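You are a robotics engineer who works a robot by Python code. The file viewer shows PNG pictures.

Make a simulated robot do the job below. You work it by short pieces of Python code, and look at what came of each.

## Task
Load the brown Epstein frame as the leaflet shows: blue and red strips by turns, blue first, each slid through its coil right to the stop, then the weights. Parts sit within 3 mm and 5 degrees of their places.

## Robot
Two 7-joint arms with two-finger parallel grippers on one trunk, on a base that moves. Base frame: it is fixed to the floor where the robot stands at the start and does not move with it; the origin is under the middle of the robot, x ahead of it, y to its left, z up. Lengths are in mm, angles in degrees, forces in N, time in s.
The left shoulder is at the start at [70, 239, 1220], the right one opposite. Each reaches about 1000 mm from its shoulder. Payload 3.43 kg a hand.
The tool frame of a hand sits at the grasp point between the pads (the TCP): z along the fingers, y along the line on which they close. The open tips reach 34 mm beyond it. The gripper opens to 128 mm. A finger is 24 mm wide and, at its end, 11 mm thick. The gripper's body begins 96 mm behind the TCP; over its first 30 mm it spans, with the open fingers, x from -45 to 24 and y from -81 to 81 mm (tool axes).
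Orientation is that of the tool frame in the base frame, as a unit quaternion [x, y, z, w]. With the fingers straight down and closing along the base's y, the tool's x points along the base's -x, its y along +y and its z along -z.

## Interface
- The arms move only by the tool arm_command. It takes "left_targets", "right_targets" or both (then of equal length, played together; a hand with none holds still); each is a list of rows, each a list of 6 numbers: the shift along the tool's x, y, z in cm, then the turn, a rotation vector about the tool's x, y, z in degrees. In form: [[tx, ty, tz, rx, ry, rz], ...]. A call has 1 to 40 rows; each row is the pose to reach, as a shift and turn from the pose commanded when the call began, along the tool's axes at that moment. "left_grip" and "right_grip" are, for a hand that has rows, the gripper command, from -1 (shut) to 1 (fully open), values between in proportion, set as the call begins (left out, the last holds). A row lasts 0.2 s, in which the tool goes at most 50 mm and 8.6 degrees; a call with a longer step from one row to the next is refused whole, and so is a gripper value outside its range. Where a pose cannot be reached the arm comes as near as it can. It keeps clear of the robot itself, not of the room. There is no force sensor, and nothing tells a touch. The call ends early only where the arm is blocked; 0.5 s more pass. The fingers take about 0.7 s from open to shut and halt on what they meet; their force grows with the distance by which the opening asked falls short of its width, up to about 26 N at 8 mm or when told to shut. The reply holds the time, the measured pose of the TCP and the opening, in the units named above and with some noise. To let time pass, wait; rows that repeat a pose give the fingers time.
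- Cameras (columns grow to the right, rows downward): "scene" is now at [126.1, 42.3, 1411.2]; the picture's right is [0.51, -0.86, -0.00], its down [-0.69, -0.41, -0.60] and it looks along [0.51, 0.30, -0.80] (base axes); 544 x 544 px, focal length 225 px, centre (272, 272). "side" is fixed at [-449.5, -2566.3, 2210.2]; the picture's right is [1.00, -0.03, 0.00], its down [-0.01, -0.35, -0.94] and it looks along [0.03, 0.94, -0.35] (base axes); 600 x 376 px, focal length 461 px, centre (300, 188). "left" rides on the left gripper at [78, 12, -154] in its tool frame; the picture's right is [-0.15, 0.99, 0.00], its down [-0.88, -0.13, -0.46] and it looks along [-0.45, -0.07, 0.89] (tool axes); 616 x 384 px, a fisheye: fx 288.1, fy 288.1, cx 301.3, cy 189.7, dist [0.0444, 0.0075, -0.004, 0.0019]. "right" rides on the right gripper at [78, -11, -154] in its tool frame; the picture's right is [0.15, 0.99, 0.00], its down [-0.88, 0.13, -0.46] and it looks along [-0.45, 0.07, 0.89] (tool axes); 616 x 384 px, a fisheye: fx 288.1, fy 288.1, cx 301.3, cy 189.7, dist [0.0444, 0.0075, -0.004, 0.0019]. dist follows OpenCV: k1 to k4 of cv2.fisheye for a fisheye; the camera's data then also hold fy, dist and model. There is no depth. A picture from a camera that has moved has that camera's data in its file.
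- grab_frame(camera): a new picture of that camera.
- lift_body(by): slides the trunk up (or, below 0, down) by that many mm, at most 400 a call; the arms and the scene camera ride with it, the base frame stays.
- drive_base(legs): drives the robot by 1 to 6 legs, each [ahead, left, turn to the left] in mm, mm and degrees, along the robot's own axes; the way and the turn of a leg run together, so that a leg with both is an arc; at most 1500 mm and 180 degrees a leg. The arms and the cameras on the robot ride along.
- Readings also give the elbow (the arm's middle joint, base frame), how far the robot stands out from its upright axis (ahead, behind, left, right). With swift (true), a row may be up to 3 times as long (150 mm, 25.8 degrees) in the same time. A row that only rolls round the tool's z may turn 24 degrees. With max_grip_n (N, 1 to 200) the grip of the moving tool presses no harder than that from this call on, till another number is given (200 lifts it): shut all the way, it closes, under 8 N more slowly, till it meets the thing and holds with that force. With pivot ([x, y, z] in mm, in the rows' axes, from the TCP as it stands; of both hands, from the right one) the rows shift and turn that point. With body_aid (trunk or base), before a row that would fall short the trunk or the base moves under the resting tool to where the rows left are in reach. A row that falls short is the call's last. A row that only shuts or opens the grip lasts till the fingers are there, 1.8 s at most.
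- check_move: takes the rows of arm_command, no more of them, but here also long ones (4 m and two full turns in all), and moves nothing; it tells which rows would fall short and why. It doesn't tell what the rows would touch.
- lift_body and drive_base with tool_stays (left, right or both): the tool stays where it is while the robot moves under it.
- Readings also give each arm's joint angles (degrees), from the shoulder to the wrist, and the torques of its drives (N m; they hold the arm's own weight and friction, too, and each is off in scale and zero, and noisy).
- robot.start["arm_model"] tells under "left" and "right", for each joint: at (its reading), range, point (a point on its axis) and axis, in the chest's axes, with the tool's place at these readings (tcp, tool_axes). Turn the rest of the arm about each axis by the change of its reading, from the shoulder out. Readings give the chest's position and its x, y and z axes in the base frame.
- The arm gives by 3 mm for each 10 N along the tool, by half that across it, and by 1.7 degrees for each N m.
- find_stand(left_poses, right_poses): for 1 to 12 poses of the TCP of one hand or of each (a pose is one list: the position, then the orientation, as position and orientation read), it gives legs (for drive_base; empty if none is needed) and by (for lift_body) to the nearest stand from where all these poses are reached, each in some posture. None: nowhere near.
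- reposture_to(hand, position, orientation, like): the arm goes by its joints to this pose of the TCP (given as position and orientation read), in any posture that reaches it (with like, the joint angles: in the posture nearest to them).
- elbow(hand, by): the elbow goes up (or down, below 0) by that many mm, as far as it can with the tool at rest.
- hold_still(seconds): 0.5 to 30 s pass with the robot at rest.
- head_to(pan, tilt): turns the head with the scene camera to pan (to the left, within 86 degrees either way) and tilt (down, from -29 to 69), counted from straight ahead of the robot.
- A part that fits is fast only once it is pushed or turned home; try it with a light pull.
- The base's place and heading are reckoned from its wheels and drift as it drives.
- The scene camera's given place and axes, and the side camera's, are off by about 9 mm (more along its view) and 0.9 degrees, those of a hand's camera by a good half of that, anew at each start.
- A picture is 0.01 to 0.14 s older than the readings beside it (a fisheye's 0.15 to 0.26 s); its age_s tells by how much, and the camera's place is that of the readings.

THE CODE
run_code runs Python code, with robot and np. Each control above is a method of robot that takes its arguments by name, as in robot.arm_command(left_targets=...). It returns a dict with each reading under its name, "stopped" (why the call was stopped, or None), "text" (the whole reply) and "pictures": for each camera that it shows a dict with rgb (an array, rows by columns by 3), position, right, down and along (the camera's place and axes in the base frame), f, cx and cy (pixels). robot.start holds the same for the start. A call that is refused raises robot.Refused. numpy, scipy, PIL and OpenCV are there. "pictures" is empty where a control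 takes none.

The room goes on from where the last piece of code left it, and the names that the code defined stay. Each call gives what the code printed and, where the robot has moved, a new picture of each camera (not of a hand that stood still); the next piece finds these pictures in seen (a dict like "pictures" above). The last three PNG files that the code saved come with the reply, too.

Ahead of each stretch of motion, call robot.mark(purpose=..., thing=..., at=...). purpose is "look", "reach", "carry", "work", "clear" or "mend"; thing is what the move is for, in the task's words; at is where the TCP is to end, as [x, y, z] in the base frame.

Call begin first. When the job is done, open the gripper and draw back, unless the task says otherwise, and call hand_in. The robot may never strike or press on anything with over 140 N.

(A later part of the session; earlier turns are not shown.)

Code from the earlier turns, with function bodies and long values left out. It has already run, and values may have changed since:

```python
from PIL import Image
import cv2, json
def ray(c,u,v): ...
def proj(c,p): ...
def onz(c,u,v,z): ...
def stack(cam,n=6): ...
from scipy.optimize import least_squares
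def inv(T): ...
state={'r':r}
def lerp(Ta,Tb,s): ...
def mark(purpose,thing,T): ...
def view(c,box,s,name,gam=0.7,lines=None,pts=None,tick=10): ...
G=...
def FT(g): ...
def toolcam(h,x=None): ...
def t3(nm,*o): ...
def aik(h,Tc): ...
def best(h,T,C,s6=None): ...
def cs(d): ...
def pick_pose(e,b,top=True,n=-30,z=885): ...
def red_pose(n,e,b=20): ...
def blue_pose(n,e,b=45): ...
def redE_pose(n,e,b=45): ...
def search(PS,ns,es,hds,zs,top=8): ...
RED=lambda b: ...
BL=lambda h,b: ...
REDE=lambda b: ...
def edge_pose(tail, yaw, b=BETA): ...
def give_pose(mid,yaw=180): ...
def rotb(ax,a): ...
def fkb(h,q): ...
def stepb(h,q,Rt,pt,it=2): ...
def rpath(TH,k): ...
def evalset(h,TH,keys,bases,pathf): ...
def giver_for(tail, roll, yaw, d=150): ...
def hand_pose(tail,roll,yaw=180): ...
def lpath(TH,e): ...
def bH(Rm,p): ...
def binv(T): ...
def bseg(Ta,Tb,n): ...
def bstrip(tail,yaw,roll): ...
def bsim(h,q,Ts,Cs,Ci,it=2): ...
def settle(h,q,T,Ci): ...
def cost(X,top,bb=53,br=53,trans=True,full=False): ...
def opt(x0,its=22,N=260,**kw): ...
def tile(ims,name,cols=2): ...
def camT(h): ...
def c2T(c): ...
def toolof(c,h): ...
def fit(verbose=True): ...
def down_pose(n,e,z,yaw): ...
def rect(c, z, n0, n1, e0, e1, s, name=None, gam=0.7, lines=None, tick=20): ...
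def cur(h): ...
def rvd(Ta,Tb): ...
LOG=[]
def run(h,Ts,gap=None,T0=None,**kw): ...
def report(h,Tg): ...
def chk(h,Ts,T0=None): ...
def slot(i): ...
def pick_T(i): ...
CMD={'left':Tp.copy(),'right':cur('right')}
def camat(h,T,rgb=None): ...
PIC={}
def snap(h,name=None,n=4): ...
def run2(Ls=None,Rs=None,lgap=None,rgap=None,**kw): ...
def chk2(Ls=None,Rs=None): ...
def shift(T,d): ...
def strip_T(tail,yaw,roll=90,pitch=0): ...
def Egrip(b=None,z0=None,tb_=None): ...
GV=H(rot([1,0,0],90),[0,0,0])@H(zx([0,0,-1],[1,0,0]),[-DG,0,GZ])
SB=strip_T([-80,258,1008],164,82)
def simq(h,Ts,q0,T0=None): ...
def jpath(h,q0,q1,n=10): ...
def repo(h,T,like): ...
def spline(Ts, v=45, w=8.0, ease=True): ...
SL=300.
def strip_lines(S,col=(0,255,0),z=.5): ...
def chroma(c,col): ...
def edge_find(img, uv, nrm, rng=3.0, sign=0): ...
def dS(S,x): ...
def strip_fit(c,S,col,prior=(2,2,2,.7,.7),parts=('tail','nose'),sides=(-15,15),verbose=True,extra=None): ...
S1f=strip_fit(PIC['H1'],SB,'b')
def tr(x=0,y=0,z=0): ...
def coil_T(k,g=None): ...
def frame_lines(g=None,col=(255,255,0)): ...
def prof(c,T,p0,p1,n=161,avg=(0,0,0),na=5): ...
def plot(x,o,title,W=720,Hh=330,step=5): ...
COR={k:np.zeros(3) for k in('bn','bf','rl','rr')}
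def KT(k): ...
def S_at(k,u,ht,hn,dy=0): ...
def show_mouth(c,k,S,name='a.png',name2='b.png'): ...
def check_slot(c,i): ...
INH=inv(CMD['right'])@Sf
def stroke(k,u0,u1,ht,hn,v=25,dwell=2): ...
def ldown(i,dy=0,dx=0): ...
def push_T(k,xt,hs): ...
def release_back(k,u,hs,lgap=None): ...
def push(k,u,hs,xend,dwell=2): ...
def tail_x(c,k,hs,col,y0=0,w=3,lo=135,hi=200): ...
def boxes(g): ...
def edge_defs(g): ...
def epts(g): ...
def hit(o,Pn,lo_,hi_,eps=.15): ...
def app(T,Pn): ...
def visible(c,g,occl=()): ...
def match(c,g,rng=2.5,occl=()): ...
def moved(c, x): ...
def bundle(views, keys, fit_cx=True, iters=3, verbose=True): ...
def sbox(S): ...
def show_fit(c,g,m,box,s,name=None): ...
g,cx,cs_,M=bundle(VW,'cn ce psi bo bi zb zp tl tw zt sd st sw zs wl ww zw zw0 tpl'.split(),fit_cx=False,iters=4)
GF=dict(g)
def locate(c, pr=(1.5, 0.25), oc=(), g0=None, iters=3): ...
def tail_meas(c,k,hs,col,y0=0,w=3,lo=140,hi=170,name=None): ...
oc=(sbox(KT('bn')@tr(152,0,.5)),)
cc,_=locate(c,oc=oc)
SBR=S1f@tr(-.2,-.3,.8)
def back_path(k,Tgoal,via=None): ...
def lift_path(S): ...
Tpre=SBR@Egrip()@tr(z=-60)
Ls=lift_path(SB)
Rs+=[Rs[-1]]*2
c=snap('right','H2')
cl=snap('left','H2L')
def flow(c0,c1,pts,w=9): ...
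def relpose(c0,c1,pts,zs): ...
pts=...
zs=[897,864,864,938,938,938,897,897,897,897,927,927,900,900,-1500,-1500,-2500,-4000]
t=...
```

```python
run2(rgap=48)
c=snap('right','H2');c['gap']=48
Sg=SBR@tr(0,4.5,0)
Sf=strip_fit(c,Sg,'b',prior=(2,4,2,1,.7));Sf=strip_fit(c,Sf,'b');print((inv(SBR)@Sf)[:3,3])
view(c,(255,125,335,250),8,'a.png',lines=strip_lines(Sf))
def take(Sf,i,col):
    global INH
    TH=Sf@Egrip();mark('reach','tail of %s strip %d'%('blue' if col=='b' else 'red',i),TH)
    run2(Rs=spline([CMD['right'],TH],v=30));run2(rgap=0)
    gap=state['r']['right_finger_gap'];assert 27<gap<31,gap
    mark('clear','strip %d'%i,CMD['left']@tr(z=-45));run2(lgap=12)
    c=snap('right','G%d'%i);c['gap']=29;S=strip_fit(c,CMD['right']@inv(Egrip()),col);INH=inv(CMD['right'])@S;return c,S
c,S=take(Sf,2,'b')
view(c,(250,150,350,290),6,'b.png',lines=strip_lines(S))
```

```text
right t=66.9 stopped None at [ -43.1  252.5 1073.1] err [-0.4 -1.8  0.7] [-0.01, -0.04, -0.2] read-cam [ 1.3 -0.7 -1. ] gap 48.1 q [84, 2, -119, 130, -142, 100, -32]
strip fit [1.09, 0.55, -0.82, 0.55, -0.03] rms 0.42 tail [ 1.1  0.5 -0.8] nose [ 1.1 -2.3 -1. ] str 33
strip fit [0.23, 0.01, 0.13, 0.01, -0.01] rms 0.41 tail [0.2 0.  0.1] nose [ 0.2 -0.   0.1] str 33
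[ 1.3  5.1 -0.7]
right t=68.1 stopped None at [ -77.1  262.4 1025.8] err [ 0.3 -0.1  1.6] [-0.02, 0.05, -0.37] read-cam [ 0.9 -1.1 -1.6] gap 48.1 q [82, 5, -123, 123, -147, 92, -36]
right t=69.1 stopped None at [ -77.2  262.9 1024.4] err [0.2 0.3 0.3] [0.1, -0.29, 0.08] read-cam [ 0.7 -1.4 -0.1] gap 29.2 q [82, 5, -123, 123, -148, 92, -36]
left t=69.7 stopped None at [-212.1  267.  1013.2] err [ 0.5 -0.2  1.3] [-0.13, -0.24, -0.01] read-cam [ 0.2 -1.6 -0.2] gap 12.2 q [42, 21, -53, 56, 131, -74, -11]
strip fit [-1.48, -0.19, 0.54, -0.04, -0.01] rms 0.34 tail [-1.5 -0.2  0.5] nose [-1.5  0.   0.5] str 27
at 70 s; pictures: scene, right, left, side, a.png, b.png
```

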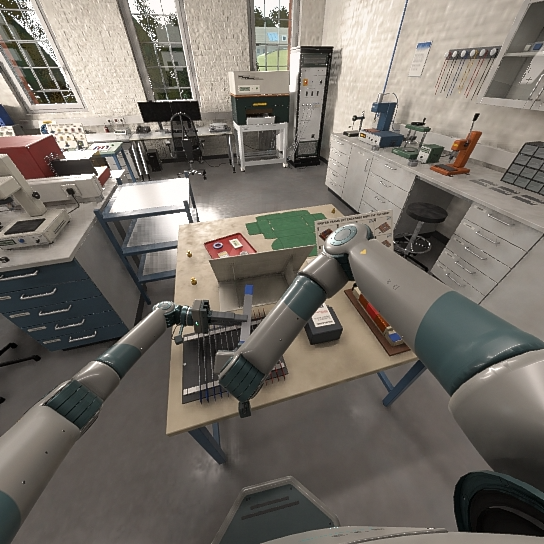

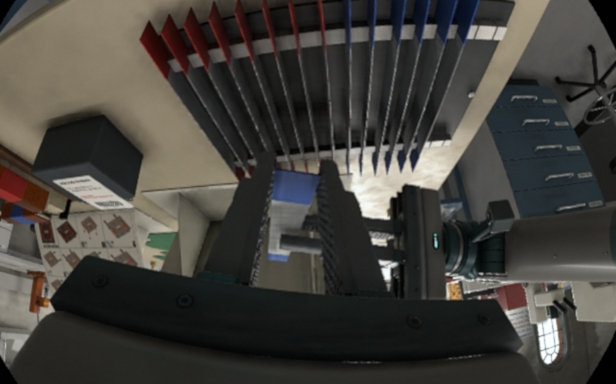

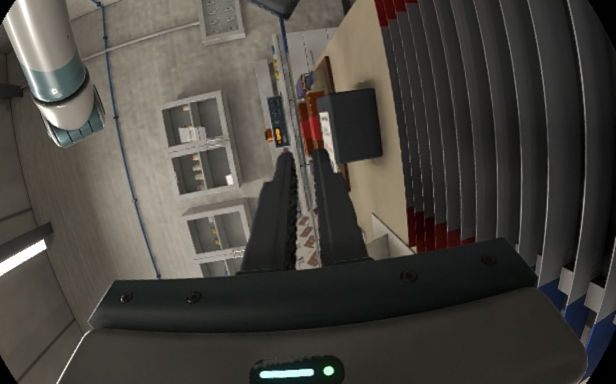

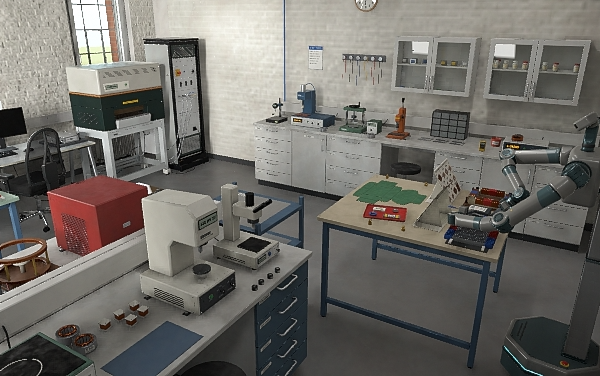

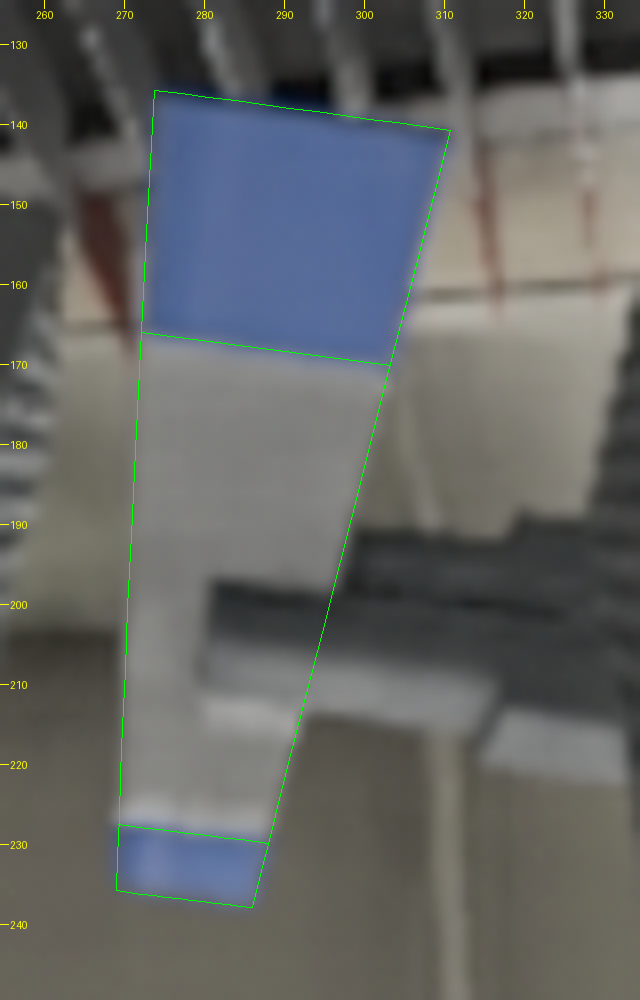

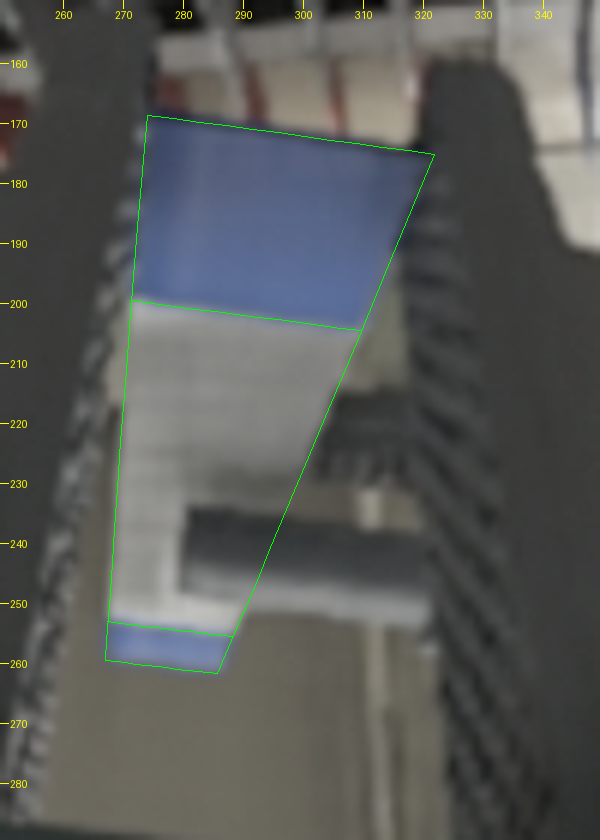

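```python
def carry_path(k,ht,hn,u=-130,up=45):
    T0=CMD['right'];S=T0@INH;Ta=S_at(k,u,ht,hn)@inv(INH);Tv=S_at(k,u-35,ht+up,hn+up)@inv(INH);Tw=S_at(k,u-15,ht+4,hn+4)@inv(INH)
    Rs=spline([T0,shift(T0,S[:3,1]*30),Tv,Tw,Ta]);return Rs+[Rs[-1]]*2
def lhover(i,h=95):
    L0=CMD['left'];return spline([L0,L0@tr(z=-45),shift(pick_T(i),[0,0,h])])
Rs=carry_path('bf',5,7);Ls=lhover(16)
t=chk2(Ls,Rs)
print(len(Rs),len(Ls),t,simq('right',Rs+stroke('bf',-130,120,3,6)+[push_T('bf',144,0)],state['r']['right_joint angles']),simq('left',Ls,state['r']['left_joint angles']))
for T,TL in zip(Rs,Ls+[Ls[-1]]*20):S=T@INH;print(S[:3,3].round(),(S@[-SL,0,0,1])[:3].round(),'  L tip',(TL@[0,0,34,1])[:3].round(),'Rcam',(T@[78,-11,-154,1])[:3].round())
```

```text
15 13 left hand would fall short: row 8, 9 (row 8: the arm would meet the other arm; short by 9.0 mm and 4.0 degrees; another posture of the arm reaches the last pose; with body_aid the robot looks for a place from which the rows are in reach)
right hand would fall short: row 8, 9, 12 (row 8: the arm would meet the other arm; short by 31.0 mm and 8.0 degrees; another posture of the arm reaches the last pose; with body_aid the robot looks for a place from which the rows are in reach) (array([  70.,   21., -111.,   34., -117.,   71.,  -65.]), 15, np.float64(0.0), array([  -4.,  640., 1284.])) (array([ 74.,   2., -96.,  78.,  75., -80.,  82.]), 25, np.float64(0.0), array([ -90.,   57., 1308.]))
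[ -74.  281. 1007.] [-362.  362. 1007.]   L tip [-209.  279. 1010.] Rcam [  84.  261. 1092.]
[ -92.  307. 1001.] [-369.  421.  999.]   L tip [-213.  265. 1010.] Rcam [  62.  268. 1088.]
[-115.  326.  997.] [-375.  475.  993.]   L tip [-207.  278. 1005.] Rcam [  31.  267. 1085.]
[-138.  346.  992.] [-376.  527.  987.]   L tip [-202.  290. 1000.] Rcam [  -2.  267. 1081.]
[-161.  365.  987.] [-374.  576.  981.]   L tip [-197.  302.  995.] Rcam [ -37.  269. 1077.]
[-184.  385.  982.] [-367.  622.  976.]   L tip [-192.  314.  990.] Rcam [ -74.  272. 1072.]
[-206.  404.  978.] [-358.  663.  972.]   L tip [-187.  325.  986.] Rcam [-114.  278. 1068.]
[-229.  423.  973.] [-345.  700.  968.]   L tip [-182.  336.  982.] Rcam [-155.  285. 1063.]
[-252.  443.  968.] [-331.  732.  965.]   L tip [-177.  346.  979.] Rcam [-198.  295. 1057.]
[-275.  462.  964.] [-316.  759.  962.]   L tip [-172.  356.  976.] Rcam [-241.  308. 1052.]
[-298.  482.  958.] [-300.  782.  960.]   L tip [-167.  366.  973.] Rcam [-285.  324. 1045.]
[-301.  502.  923.] [-296.  802.  925.]   L tip [-162.  376.  972.] Rcam [-293.  344. 1010.]
[-301.  520.  913.] [-296.  820.  915.]   L tip [-159.  381.  971.] Rcam [-293.  362. 1000.]
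[-301.  520.  913.] [-296.  820.  915.]   L tip [-159.  381.  971.] Rcam [-293.  362. 1000.]
[-301.  520.  913.] [-296.  820.  915.]   L tip [-159.  381.  971.] Rcam [-293.  362. 1000.]
at 70 s; pictures: scene, side
```

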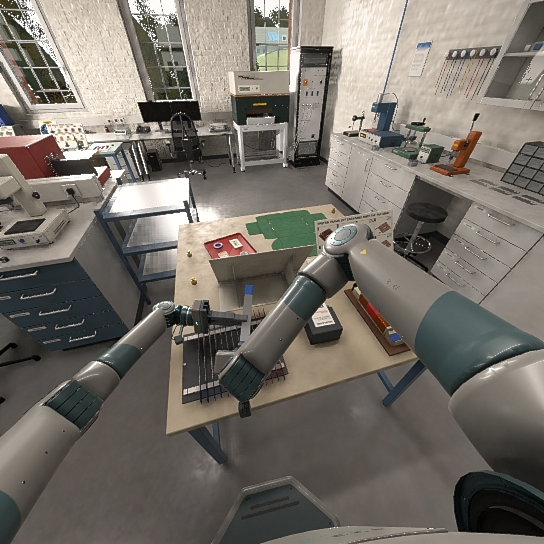

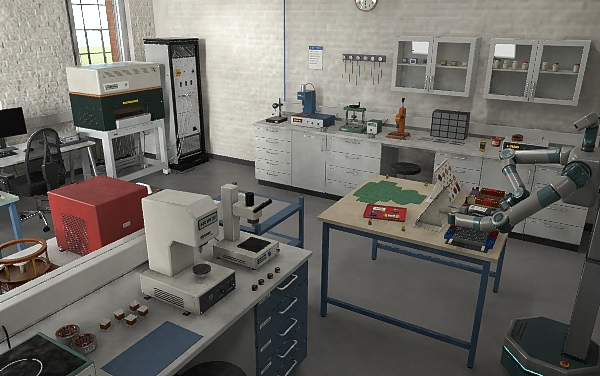

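```python
def laside(d=140):
    L0=CMD['left'];return spline([L0,L0@tr(z=-d)],v=40)
Ls=laside()
t=chk2(Ls,Rs);print(t)
if 'short' not in t:
    mark('carry','blue strip 2 to the far blue coil',Rs[-1])
    run2(Ls,Rs)
    c=snap('right','I5',n=8);c['gap']=29
    Sf=strip_fit(c,CMD['right']@INH,'b')
    cc,xd=locate(c,oc=(sbox(Sf),))
    show_mouth(c,'bf',Sf)
    view(c,(0,0,616,384),2,'b.png',lines=frame_lines())
```

```text
every row is in reach
left t=73.8 stopped None at [-250.3  133.3 1032.8] err [ 0.5 -0.6  1.4] [-0.11, -0.29, -0.01] read-cam [-1.   0.9  1. ] gap 12.2 q [47, 28, -51, 45, 135, -89, -16]
right t=73.8 stopped None at [-299.8  520.3  928.6] err [1.2 1.8 1.3] [-0.18, -0.1, 0.09] read-cam [ 1.3 -1.4  0.1] gap 29.2 q [70, 4, -111, 41, -117, 86, -46]
strip fit [-1.2, 0.23, -0.68, 0.27, -0.11] rms 0.39 tail [-1.2  0.2 -0.7] nose [-1.2 -1.2 -1.3] str 38
locate 1 med 0.05 [-0.0, -0.07, -0.26, -0.04, -0.0, 0.0]
at 74 s; pictures: scene, right, left, side, a.png, b.png
```

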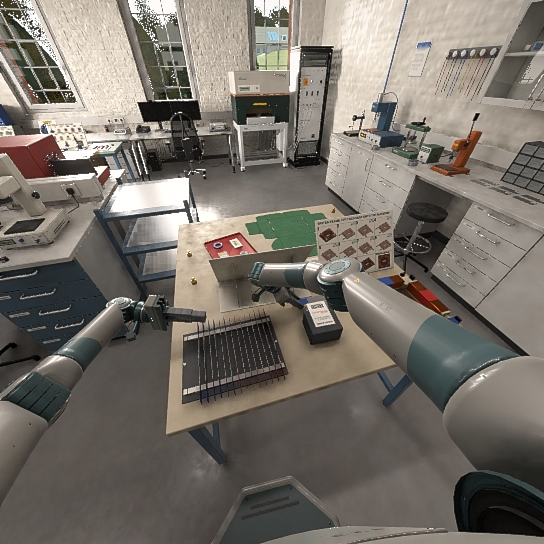

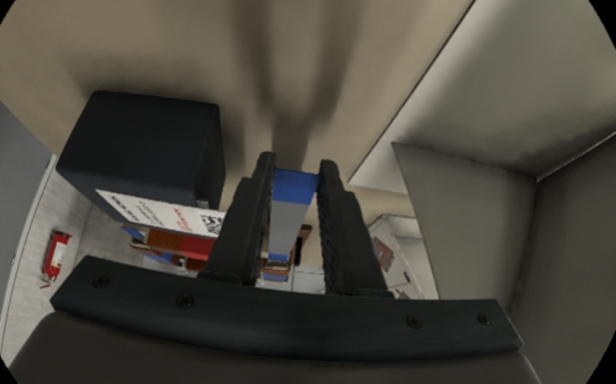

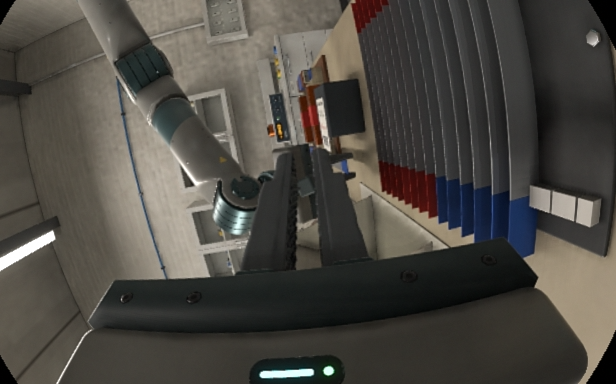

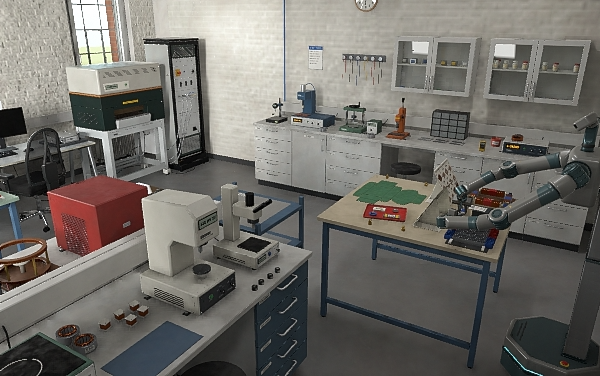

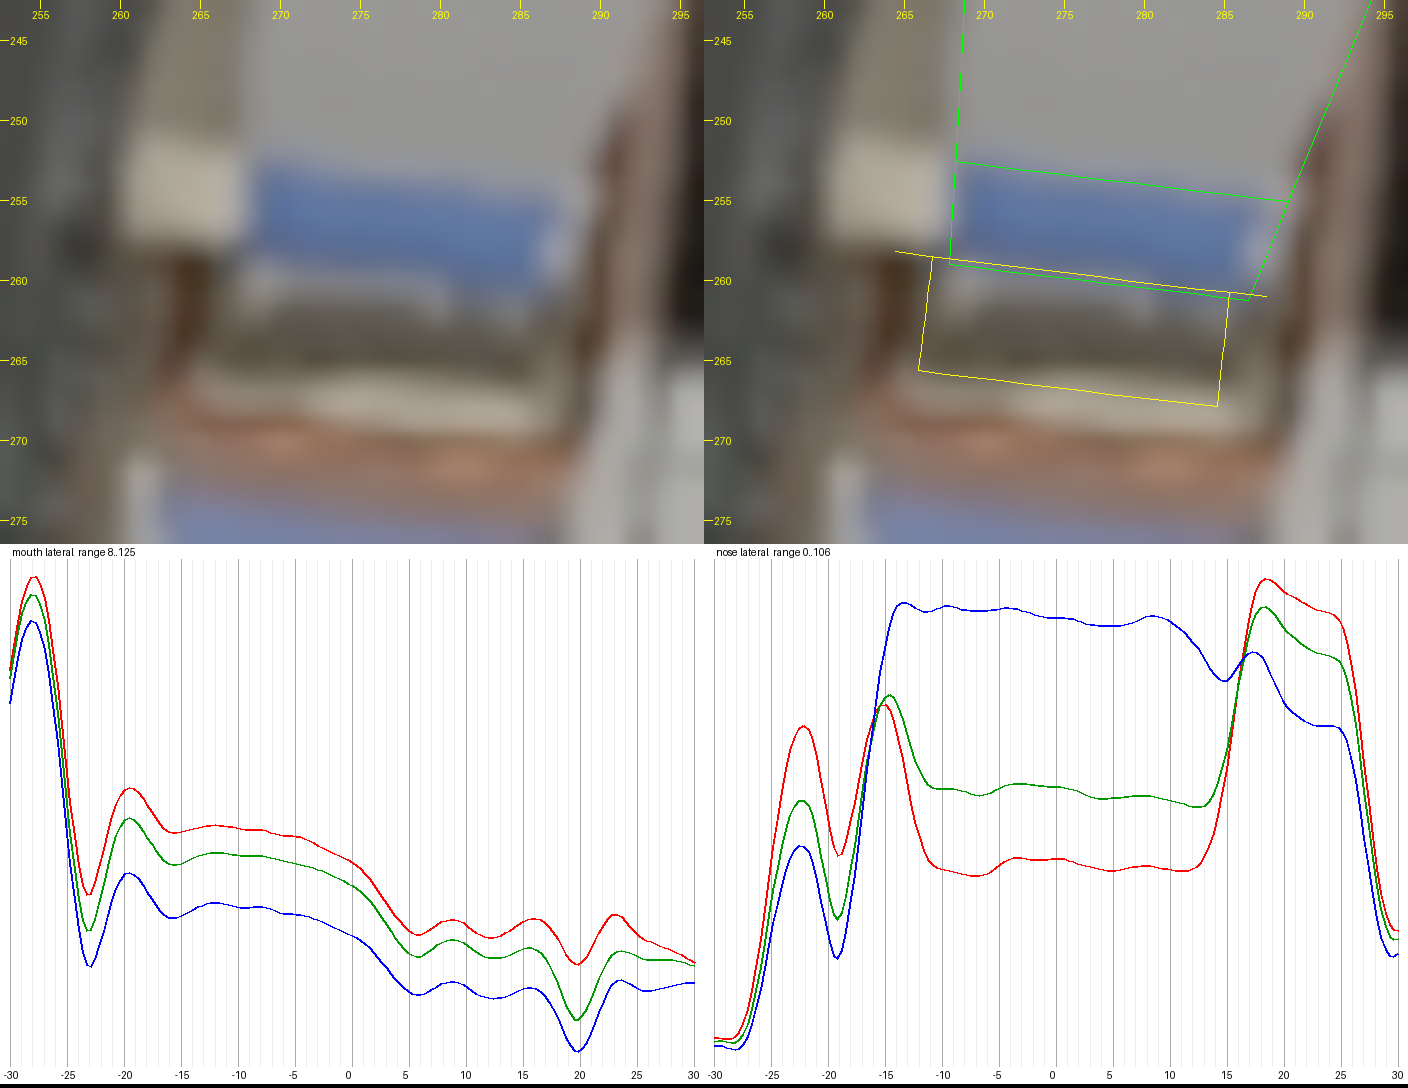

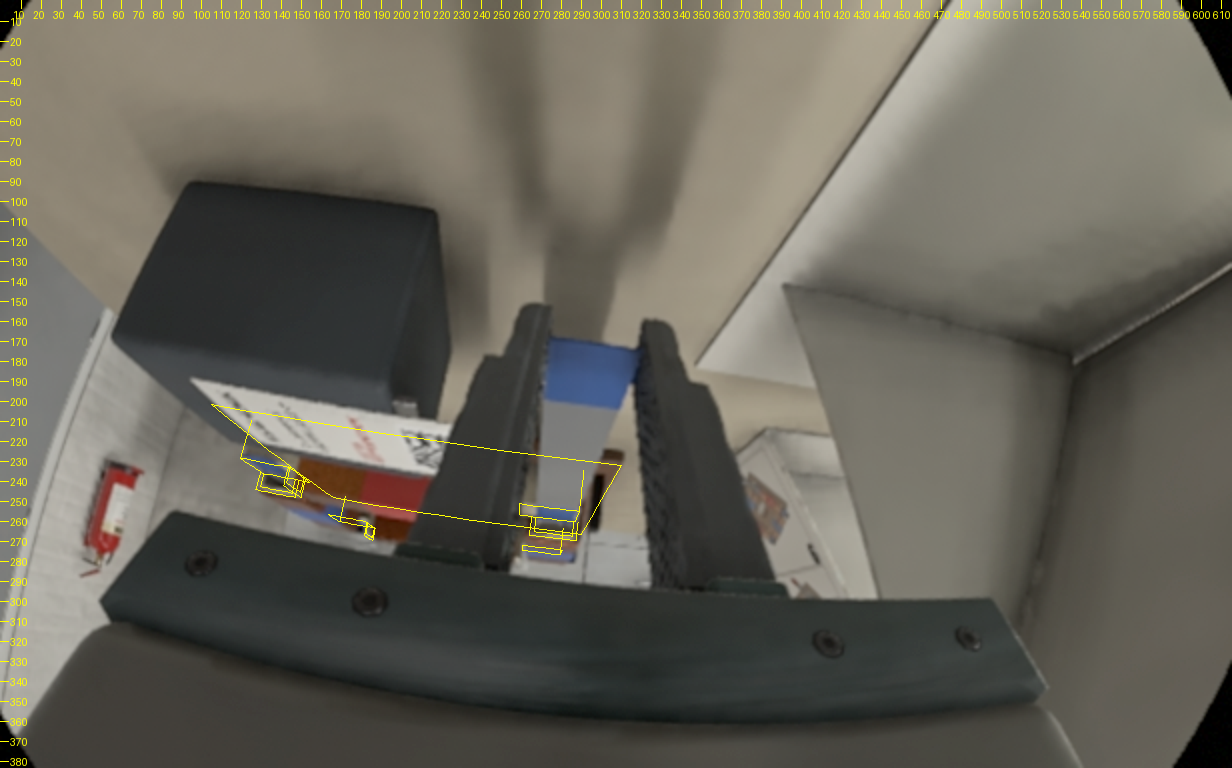

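```python
def chroma(c,col):
    a=c['rgb'].astype(float)
    return a[...,2]-a[...,0] if col=='b' else a[...,0]+a[...,2]-2*a[...,1]
def ext(x,v,x0,w=3.2,sign=1):
    m=np.abs(x-x0)<w;xs,vs=x[m],sign*v[m];i=np.argmax(vs);wv=np.clip(vs-(vs[i]-.25*(vs[i]-vs.min())),0,None)*(np.abs(xs-xs[i])<2);return (wv*xs).sum()/wv.sum()
def mouth_meas(c,k,y0=0,z0=0,name=None,K=None):
    K=KT(k) if K is None else K;y=np.linspace(-30,30,241);z=np.linspace(0,30,121)
    o=prof(c,K,(95,-30,11.5+z0),(95,30,11.5+z0),241,avg=(0,0,2.5),na=7);lum=o[:,1]+o[:,2]
    a,b=ext(y,lum,y0-21.5,3.5,-1),ext(y,lum,y0+21.5,3.5,-1);yc=(a+b)/2
    oz=prof(c,K,(95,yc,0),(95,yc,30),121,avg=(0,12,0),na=13);lz=oz[:,1]+oz[:,2];pk=ext(z,lz,15.5+z0,3.5,1);vl=ext(z,lz,pk+3.8,2.5,-1)
    print('mouth',k,'valleys %.1f %.1f centre %.2f'%(a,b,yc),'roof peak %.1f valley %.1f'%(pk,vl))
    ims=[plot(y,o,'mouth lateral'),plot(z,oz,'mouth vertical')]
    return yc,(pk+vl)/2-17.4,ims
def nose_meas(c,S,col):
    y=np.linspace(-25,25,201);o=prof(c,S,(-275,-25,.5),(-275,25,.5),201,avg=(10,0,0),na=7);d=o[:,2]-o[:,0] if col=='b' else o[:,0]+o[:,2]-2*o[:,1]
    g=np.gradient(d);a,b=ext(y,g,-15,4,1),ext(y,g,15,4,-1);print('nose edges %.1f %.1f centre %.2f'%(a,b,(a+b)/2));return (a+b)/2,plot(y,d[:,None],'nose chroma')
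ims=[]
for nm,k in(('H1c',None),('I1','bn'),('I2','bn'),('G2',None),('I5','bf')):
    c=PIC[nm];print(nm);S=strip_fit(c,c['T']@inv(Egrip()),'b');ny,im=nose_meas(c,c['T']@inv(Egrip()),'b')
    if k:ims+=mouth_meas(c,k)[2]
tile(ims,'a.png')
```

```text
H1c
strip fit [0.19, -0.18, 1.28, -0.27, -0.23] rms 0.14 tail [ 0.2 -0.2  1.3] nose [0.2 1.2 0.1] str 26
nose edges -14.3 16.3 centre 1.01
I1
strip fit [0.04, -0.07, 1.31, -0.09, -0.46] rms 0.19 tail [ 0.  -0.1  1.3] nose [ 0.1  0.4 -1.1] str 30
nose edges -14.2 15.0 centre 0.42
mouth bn valleys -24.0 20.4 centre -1.79 roof peak 14.7 valley 18.8
I2
strip fit [-0.3, -0.08, 1.13, -0.08, -0.45] rms 0.18 tail [-0.3 -0.1  1.1] nose [-0.3  0.3 -1.3] str 29
nose edges -14.5 15.4 centre 0.45
mouth bn valleys -23.4 20.5 centre -1.46 roof peak 15.1 valley 18.7
G2
strip fit [-1.43, -0.05, 0.67, 0.03, -0.16] rms 0.14 tail [-1.4 -0.   0.7] nose [-1.4 -0.2 -0.2] str 26
nose edges -15.4 14.9 centre -0.27
I5
strip fit [-2.08, 0.01, 0.27, 0.13, -0.22] rms 0.19 tail [-2.1  0.   0.3] nose [-2.1 -0.7 -0.9] str 29
nose edges -15.0 14.1 centre -0.44
mouth bf valleys -22.9 20.3 centre -1.30 roof peak 14.1 valley 18.1
at 74 s; pictures: a.png
```

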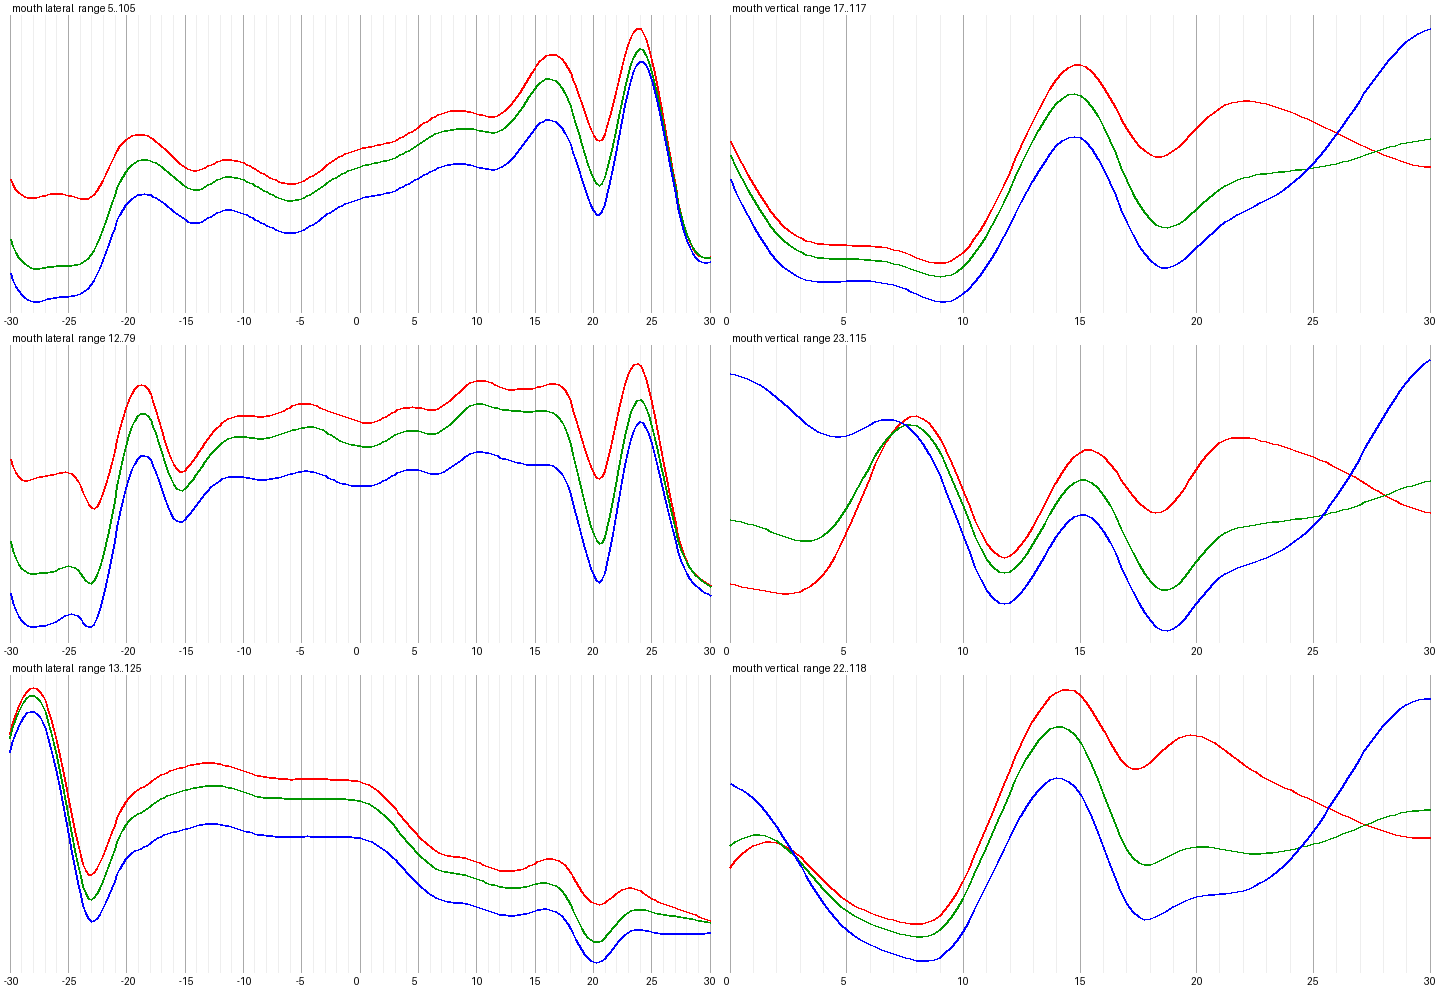

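```python
COR['bn'][:]=[-3,-.1,.1];COR['bf'][:]=[-3,-.1,-.7]
c=PIC['I5'];Sf=strip_fit(c,c['T']@inv(Egrip()),'b');INH=inv(c['T'])@Sf
def align(k,col,name=None,y0=0,z0=0):
    global INH
    c=snap('right',name,n=6);c['gap']=29
    Sf=strip_fit(c,CMD['right']@INH,col);INH=inv(CMD['right'])@Sf;ny,im=nose_meas(c,Sf,col)
    yc,zc,ims=mouth_meas(c,k,y0,z0);K=KT(k);nose=(inv(K)@Sf@[-SL,0,0,1])[:3]
    print('nose in coil frame',nose,'-> off centre %.2f, underside height %.2f'%(nose[1]+ny/2-yc,nose[2]-.5-zc))
    u,v=proj(c,(K@[95,0,6,1])[:3]);box=(int(u)-22,int(v)-20,int(u)+23,int(v)+12)
    g=lambda y,z:(K@[95,y+yc,z+zc,1])[:3];yl=(255,255,0);L=[(g(-16,0),g(-16,12.5),yl),(g(16,0),g(16,12.5),yl),(g(-16,12.5),g(16,12.5),yl),(g(-20,0),g(20,0),yl)]
    o=Image.new('RGB',(1440,842));o.paste(view(c,box,16,None,.55,tick=5),(0,0));o.paste(view(c,box,16,None,.55,lines=strip_lines(Sf)+L,tick=5),(720,0));o.paste(ims[0],(0,512));o.paste(ims[1],(720,512));o.save('a.png')
    return yc-ny/2,zc
mark('work','blue strip 2 into the far blue coil',S_at('bf',119,3,6)@inv(INH))
run2(Rs=[S_at('bf',u,3,6)@inv(INH) for u in(-120,-107,-100,-100,-100)])
dy,dz=align('bf','b','I6')
```

```text
strip fit [-2.08, 0.01, 0.27, 0.13, -0.22] rms 0.19 tail [-2.1  0.   0.3] nose [-2.1 -0.7 -0.9] str 29
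right t=74.9 stopped None at [-302.1  549.5  924.6] err [-0.   1.6  0. ] [-0.07, 0.18, 0.26] read-cam [ 1.  -0.6  1.2] gap 29.2 q [70, 6, -111, 41, -118, 84, -47]
strip fit [-0.48, 0.04, -0.15, 0.09, 0.0] rms 0.21 tail [-0.5  0.  -0.2] nose [-0.5 -0.4 -0.1] str 30
nose edges -14.8 15.1 centre 0.16
mouth bf valleys -19.6 22.7 centre 1.51 roof peak 15.7 valley 19.7
nose in coil frame [99.5 -0.4  6.4] -> off centre -1.84, underside height 5.57
at 75 s; pictures: scene, right, side, a.png
```

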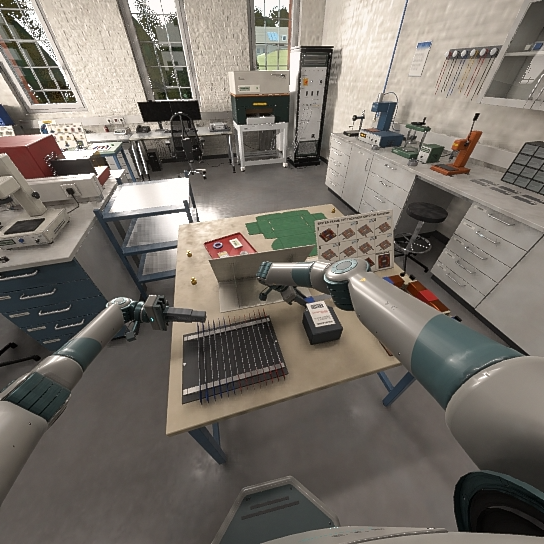

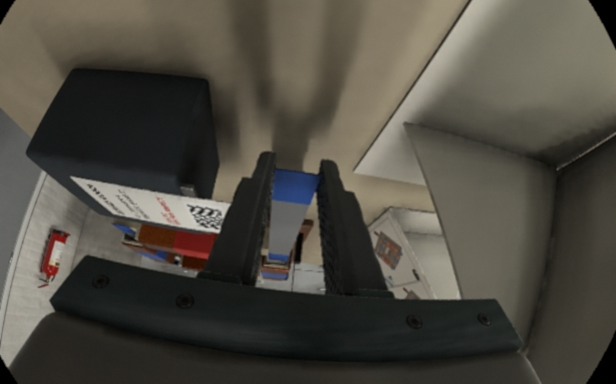

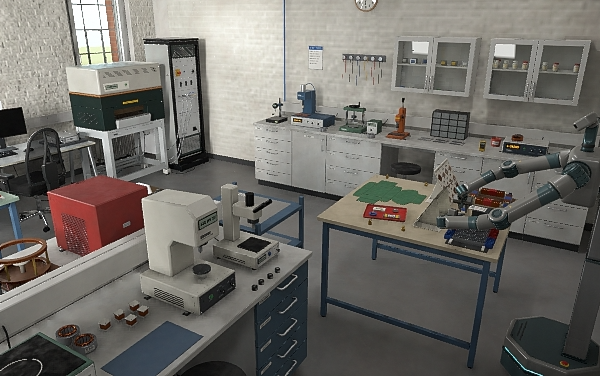

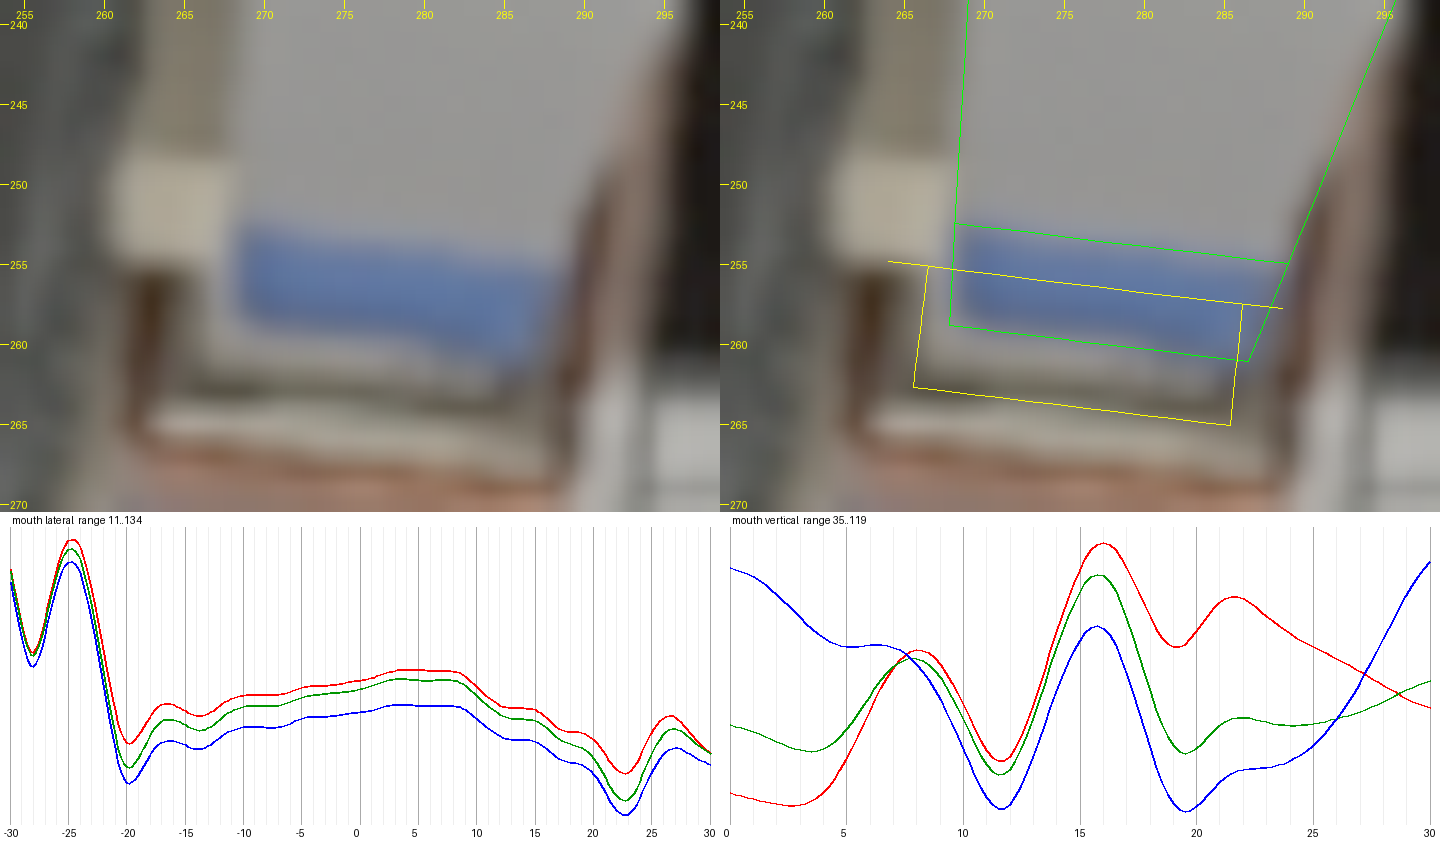

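```python
COR['bf'][1]+=dy;COR['bf'][2]+=dz
run2(Rs=[S_at('bf',u,3,6)@inv(INH) for u in(-98.5,-98.5,-98.5)])
dy,dz=align('bf','b','I7')
```

```text
right t=75.6 stopped None at [-300.9  551.   924.7] err [-0.2  2.1 -0.3] [-0.22, 0.08, -0.15] read-cam [ 1.7 -1.1  1.4] gap 29.2 q [70, 6, -111, 41, -118, 85, -47]
strip fit [0.0, -0.11, -0.06, -0.2, -0.0] rms 0.20 tail [ 0.  -0.1 -0.1] nose [ 0.   0.9 -0.1] str 29
nose edges -14.8 14.7 centre -0.04
mouth bf valleys -22.6 20.3 centre -1.18 roof peak 15.5 valley 19.0
nose in coil frame [98.5  0.9  6.4] -> off centre 2.09, underside height 6.07
at 76 s; pictures: scene, side, a.png
```

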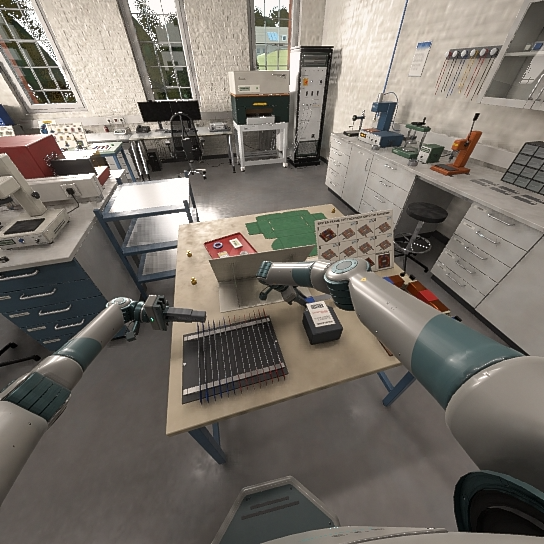

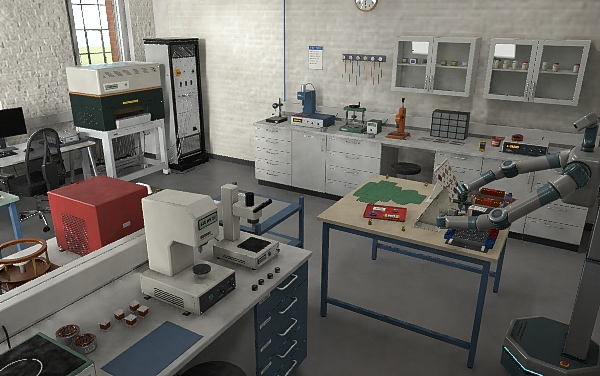

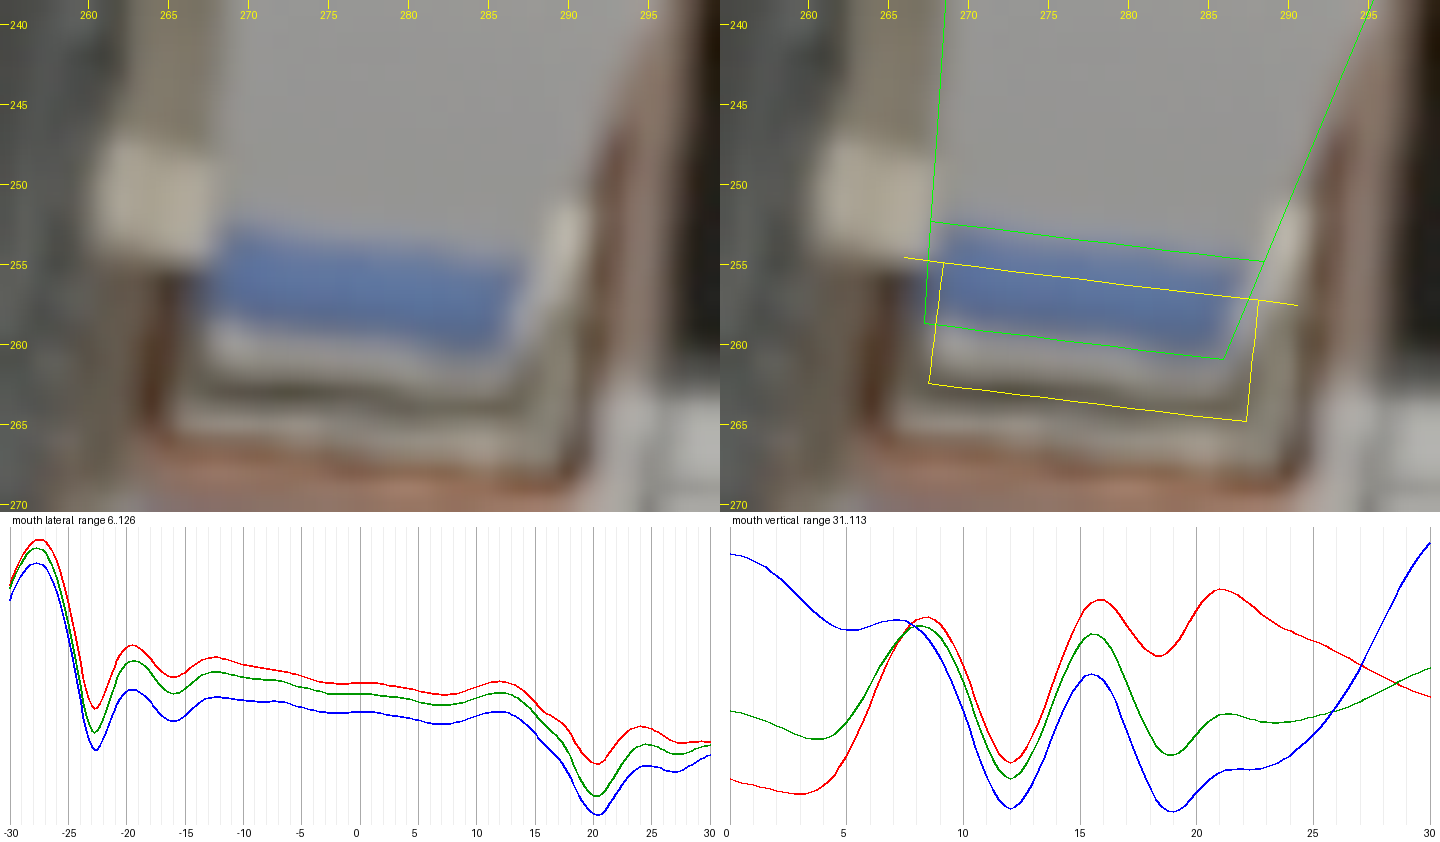

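```python
state['r']=robot.hold_still(seconds=0.5);report('right',CMD['right'])
dy,dz=align('bf','b','I8')
fp=[(266,156),(327,163),(101,281),(184,300),(414,321),(245,180)]
for nm in('I5','I6','I7','I8'):print(nm,np.round(flow(PIC['I5'],PIC[nm],fp,6)-fp,2).tolist())
print([robot.grab_frame(camera='right')['pictures']['right']['age_s'] for _ in range(4)])
```

```text
right t=76.1 stopped None at [-300.8  550.8  924.6] err [-0.1  1.9 -0.5] [-0.23, 0.07, -0.15] read-cam [ 1.6 -1.   1.3] gap 29.2 q [70, 6, -111, 41, -118, 85, -47]
strip fit [0.03, -0.02, 0.02, -0.05, -0.01] rms 0.20 tail [ 0. -0.  0.] nose [ 0.   0.2 -0. ] str 29
nose edges -14.8 14.9 centre 0.05
mouth bf valleys -23.3 19.4 centre -1.98 roof peak 15.6 valley 19.2
nose in coil frame [98.5  1.2  6.4] -> off centre 3.17, underside height 5.92
I5 [[0.0, 0.0], [0.0, 0.0], [0.0, 0.0], [0.0, 0.0], [0.0, 0.0], [0.0, 0.0]]
I6 [[0.17, 0.09], [-0.0, 0.17], [0.07, -0.06], [-0.07, -0.03], [0.1, 0.05], [0.28, 0.43]]
I7 [[0.07, 0.03], [0.03, 0.14], [0.09, -0.15], [0.11, 0.04], [0.16, 0.09], [0.24, 0.38]]
I8 [[0.05, 0.07], [0.0, 0.17], [0.11, 0.0], [0.04, -0.01], [0.19, 0.12], [0.27, 0.45]]
[0.217, 0.217, 0.217, 0.217]
at 76 s; pictures: scene, side, a.png
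```

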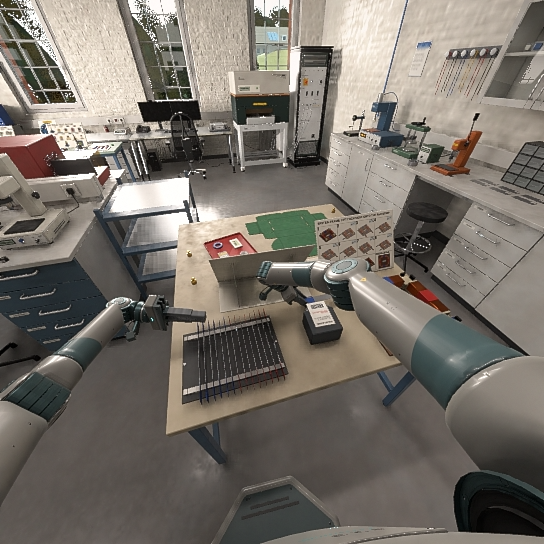

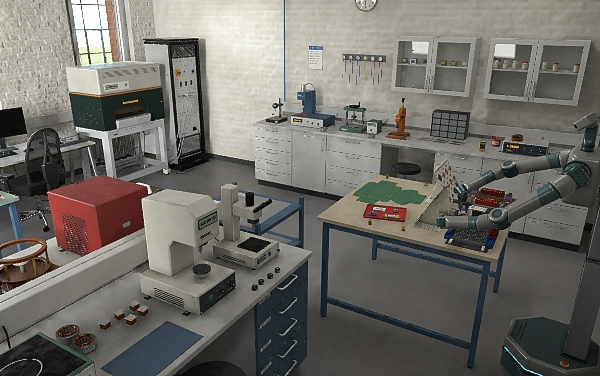

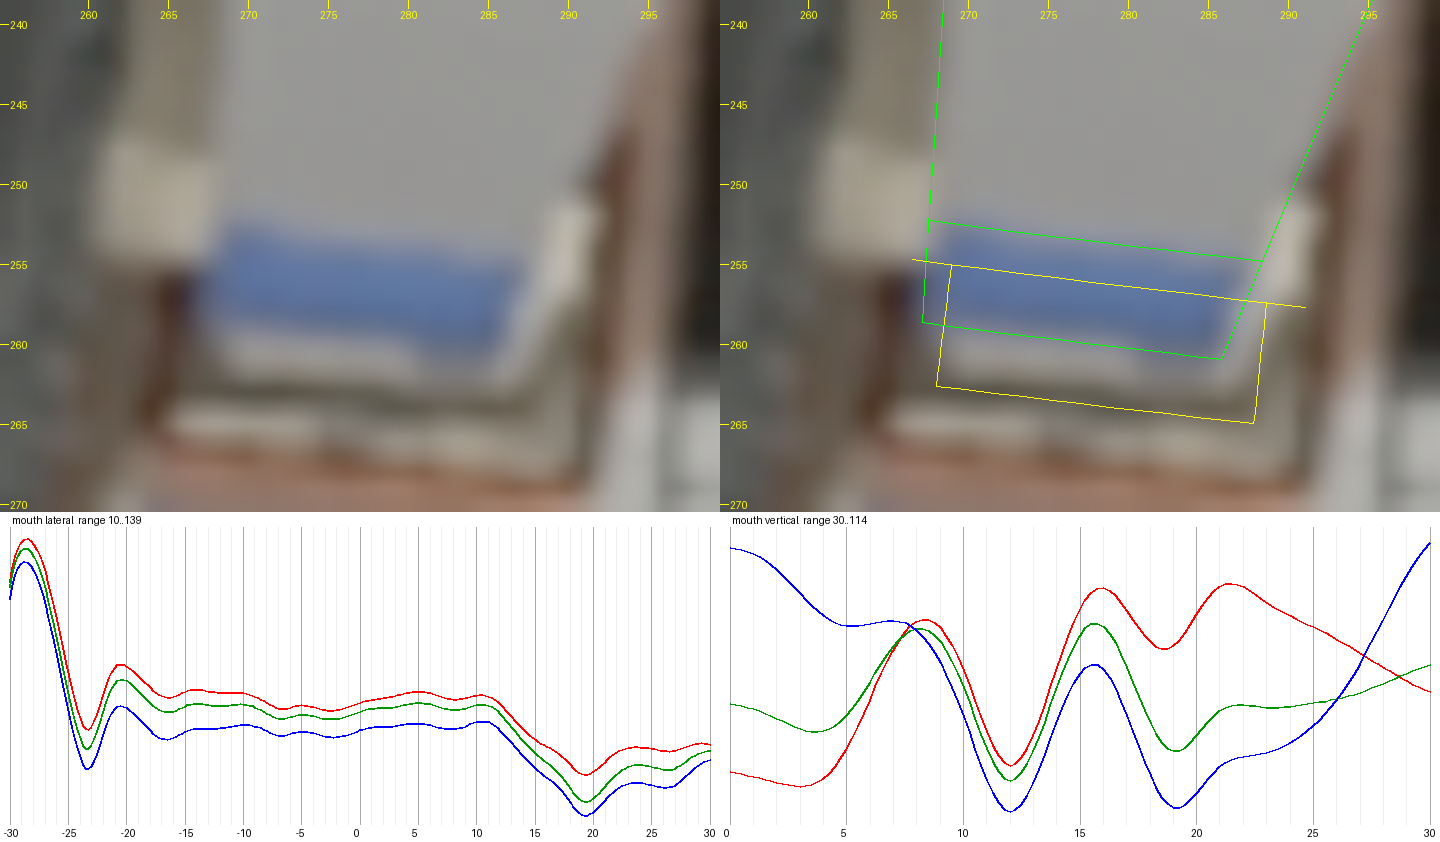

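```python
cl=snap('left');cs_=stack('scene',4)
tile([view(PIC[n],(150,150,280,260),5,None,.6) for n in('I5','I6','I7','I8')],'a.png')
tile([view(cl,(310,110,380,200),9,None,.6),view(cs_,(280,275,350,350),9,None,.7)],'b.png')
pts=[(73,70),(205,79),(28,153),(72,177),(185,190),(410,124),(355,172),(556,168),(58,240),(385,252),(160,238),(185,243),(470,8)]
zs=[864,864,938,938,938,866,864,866,-1500,950,927,927,866]
for n in('I7','I8'):relpose(PIC['I6'],PIC[n],pts,zs)
print(state['r']['right_joint torques'],state['r']['right_joint angles'])
for h,t,Tg,Tc,Tr in LOG[-5:]:print(h,t,Tg[:3,3],np.round(rvd(LOG[-4][2],Tg),2))
```

```text
pose dev [-0.73, 0.36, 0.19, -0.03, 0.02, -0.34] res [0.3, 0.7, 0.1, 0.1, 0.2, 0.3, 0.1, 0.6, 0.1, 1.6, 0.2, 0.1, 6.9]
pose dev [-0.59, 0.26, 0.12, -0.06, -0.06, -0.46] res [0.1, 0.2, 0.2, 0.1, 0.1, 0.2, 0.1, 0.2, 0.1, 1.5, 0.2, 0.2, 8.1]
[32.09, -3.3, 5.96, -0.09, -0.91, 0.32, -0.18] [70.5, 6.0, -111.1, 40.8, -117.5, 84.6, -46.7]
left 73.8 [-250.8  133.9 1031.4] [ 21.6 -82.5  33.5]
right 73.8 [-301.   518.5  927.4] [0. 0. 0.]
right 74.9 [-302.1  547.9  924.6] [ 0.4 -0.  -0.2]
right 75.6 [-300.7  548.9  925. ] [ 0.4 -0.  -0.3]
right 76.1 [-300.7  548.9  925. ] [ 0.4 -0.  -0.3]
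at 76 s; pictures: a.png, b.png
```

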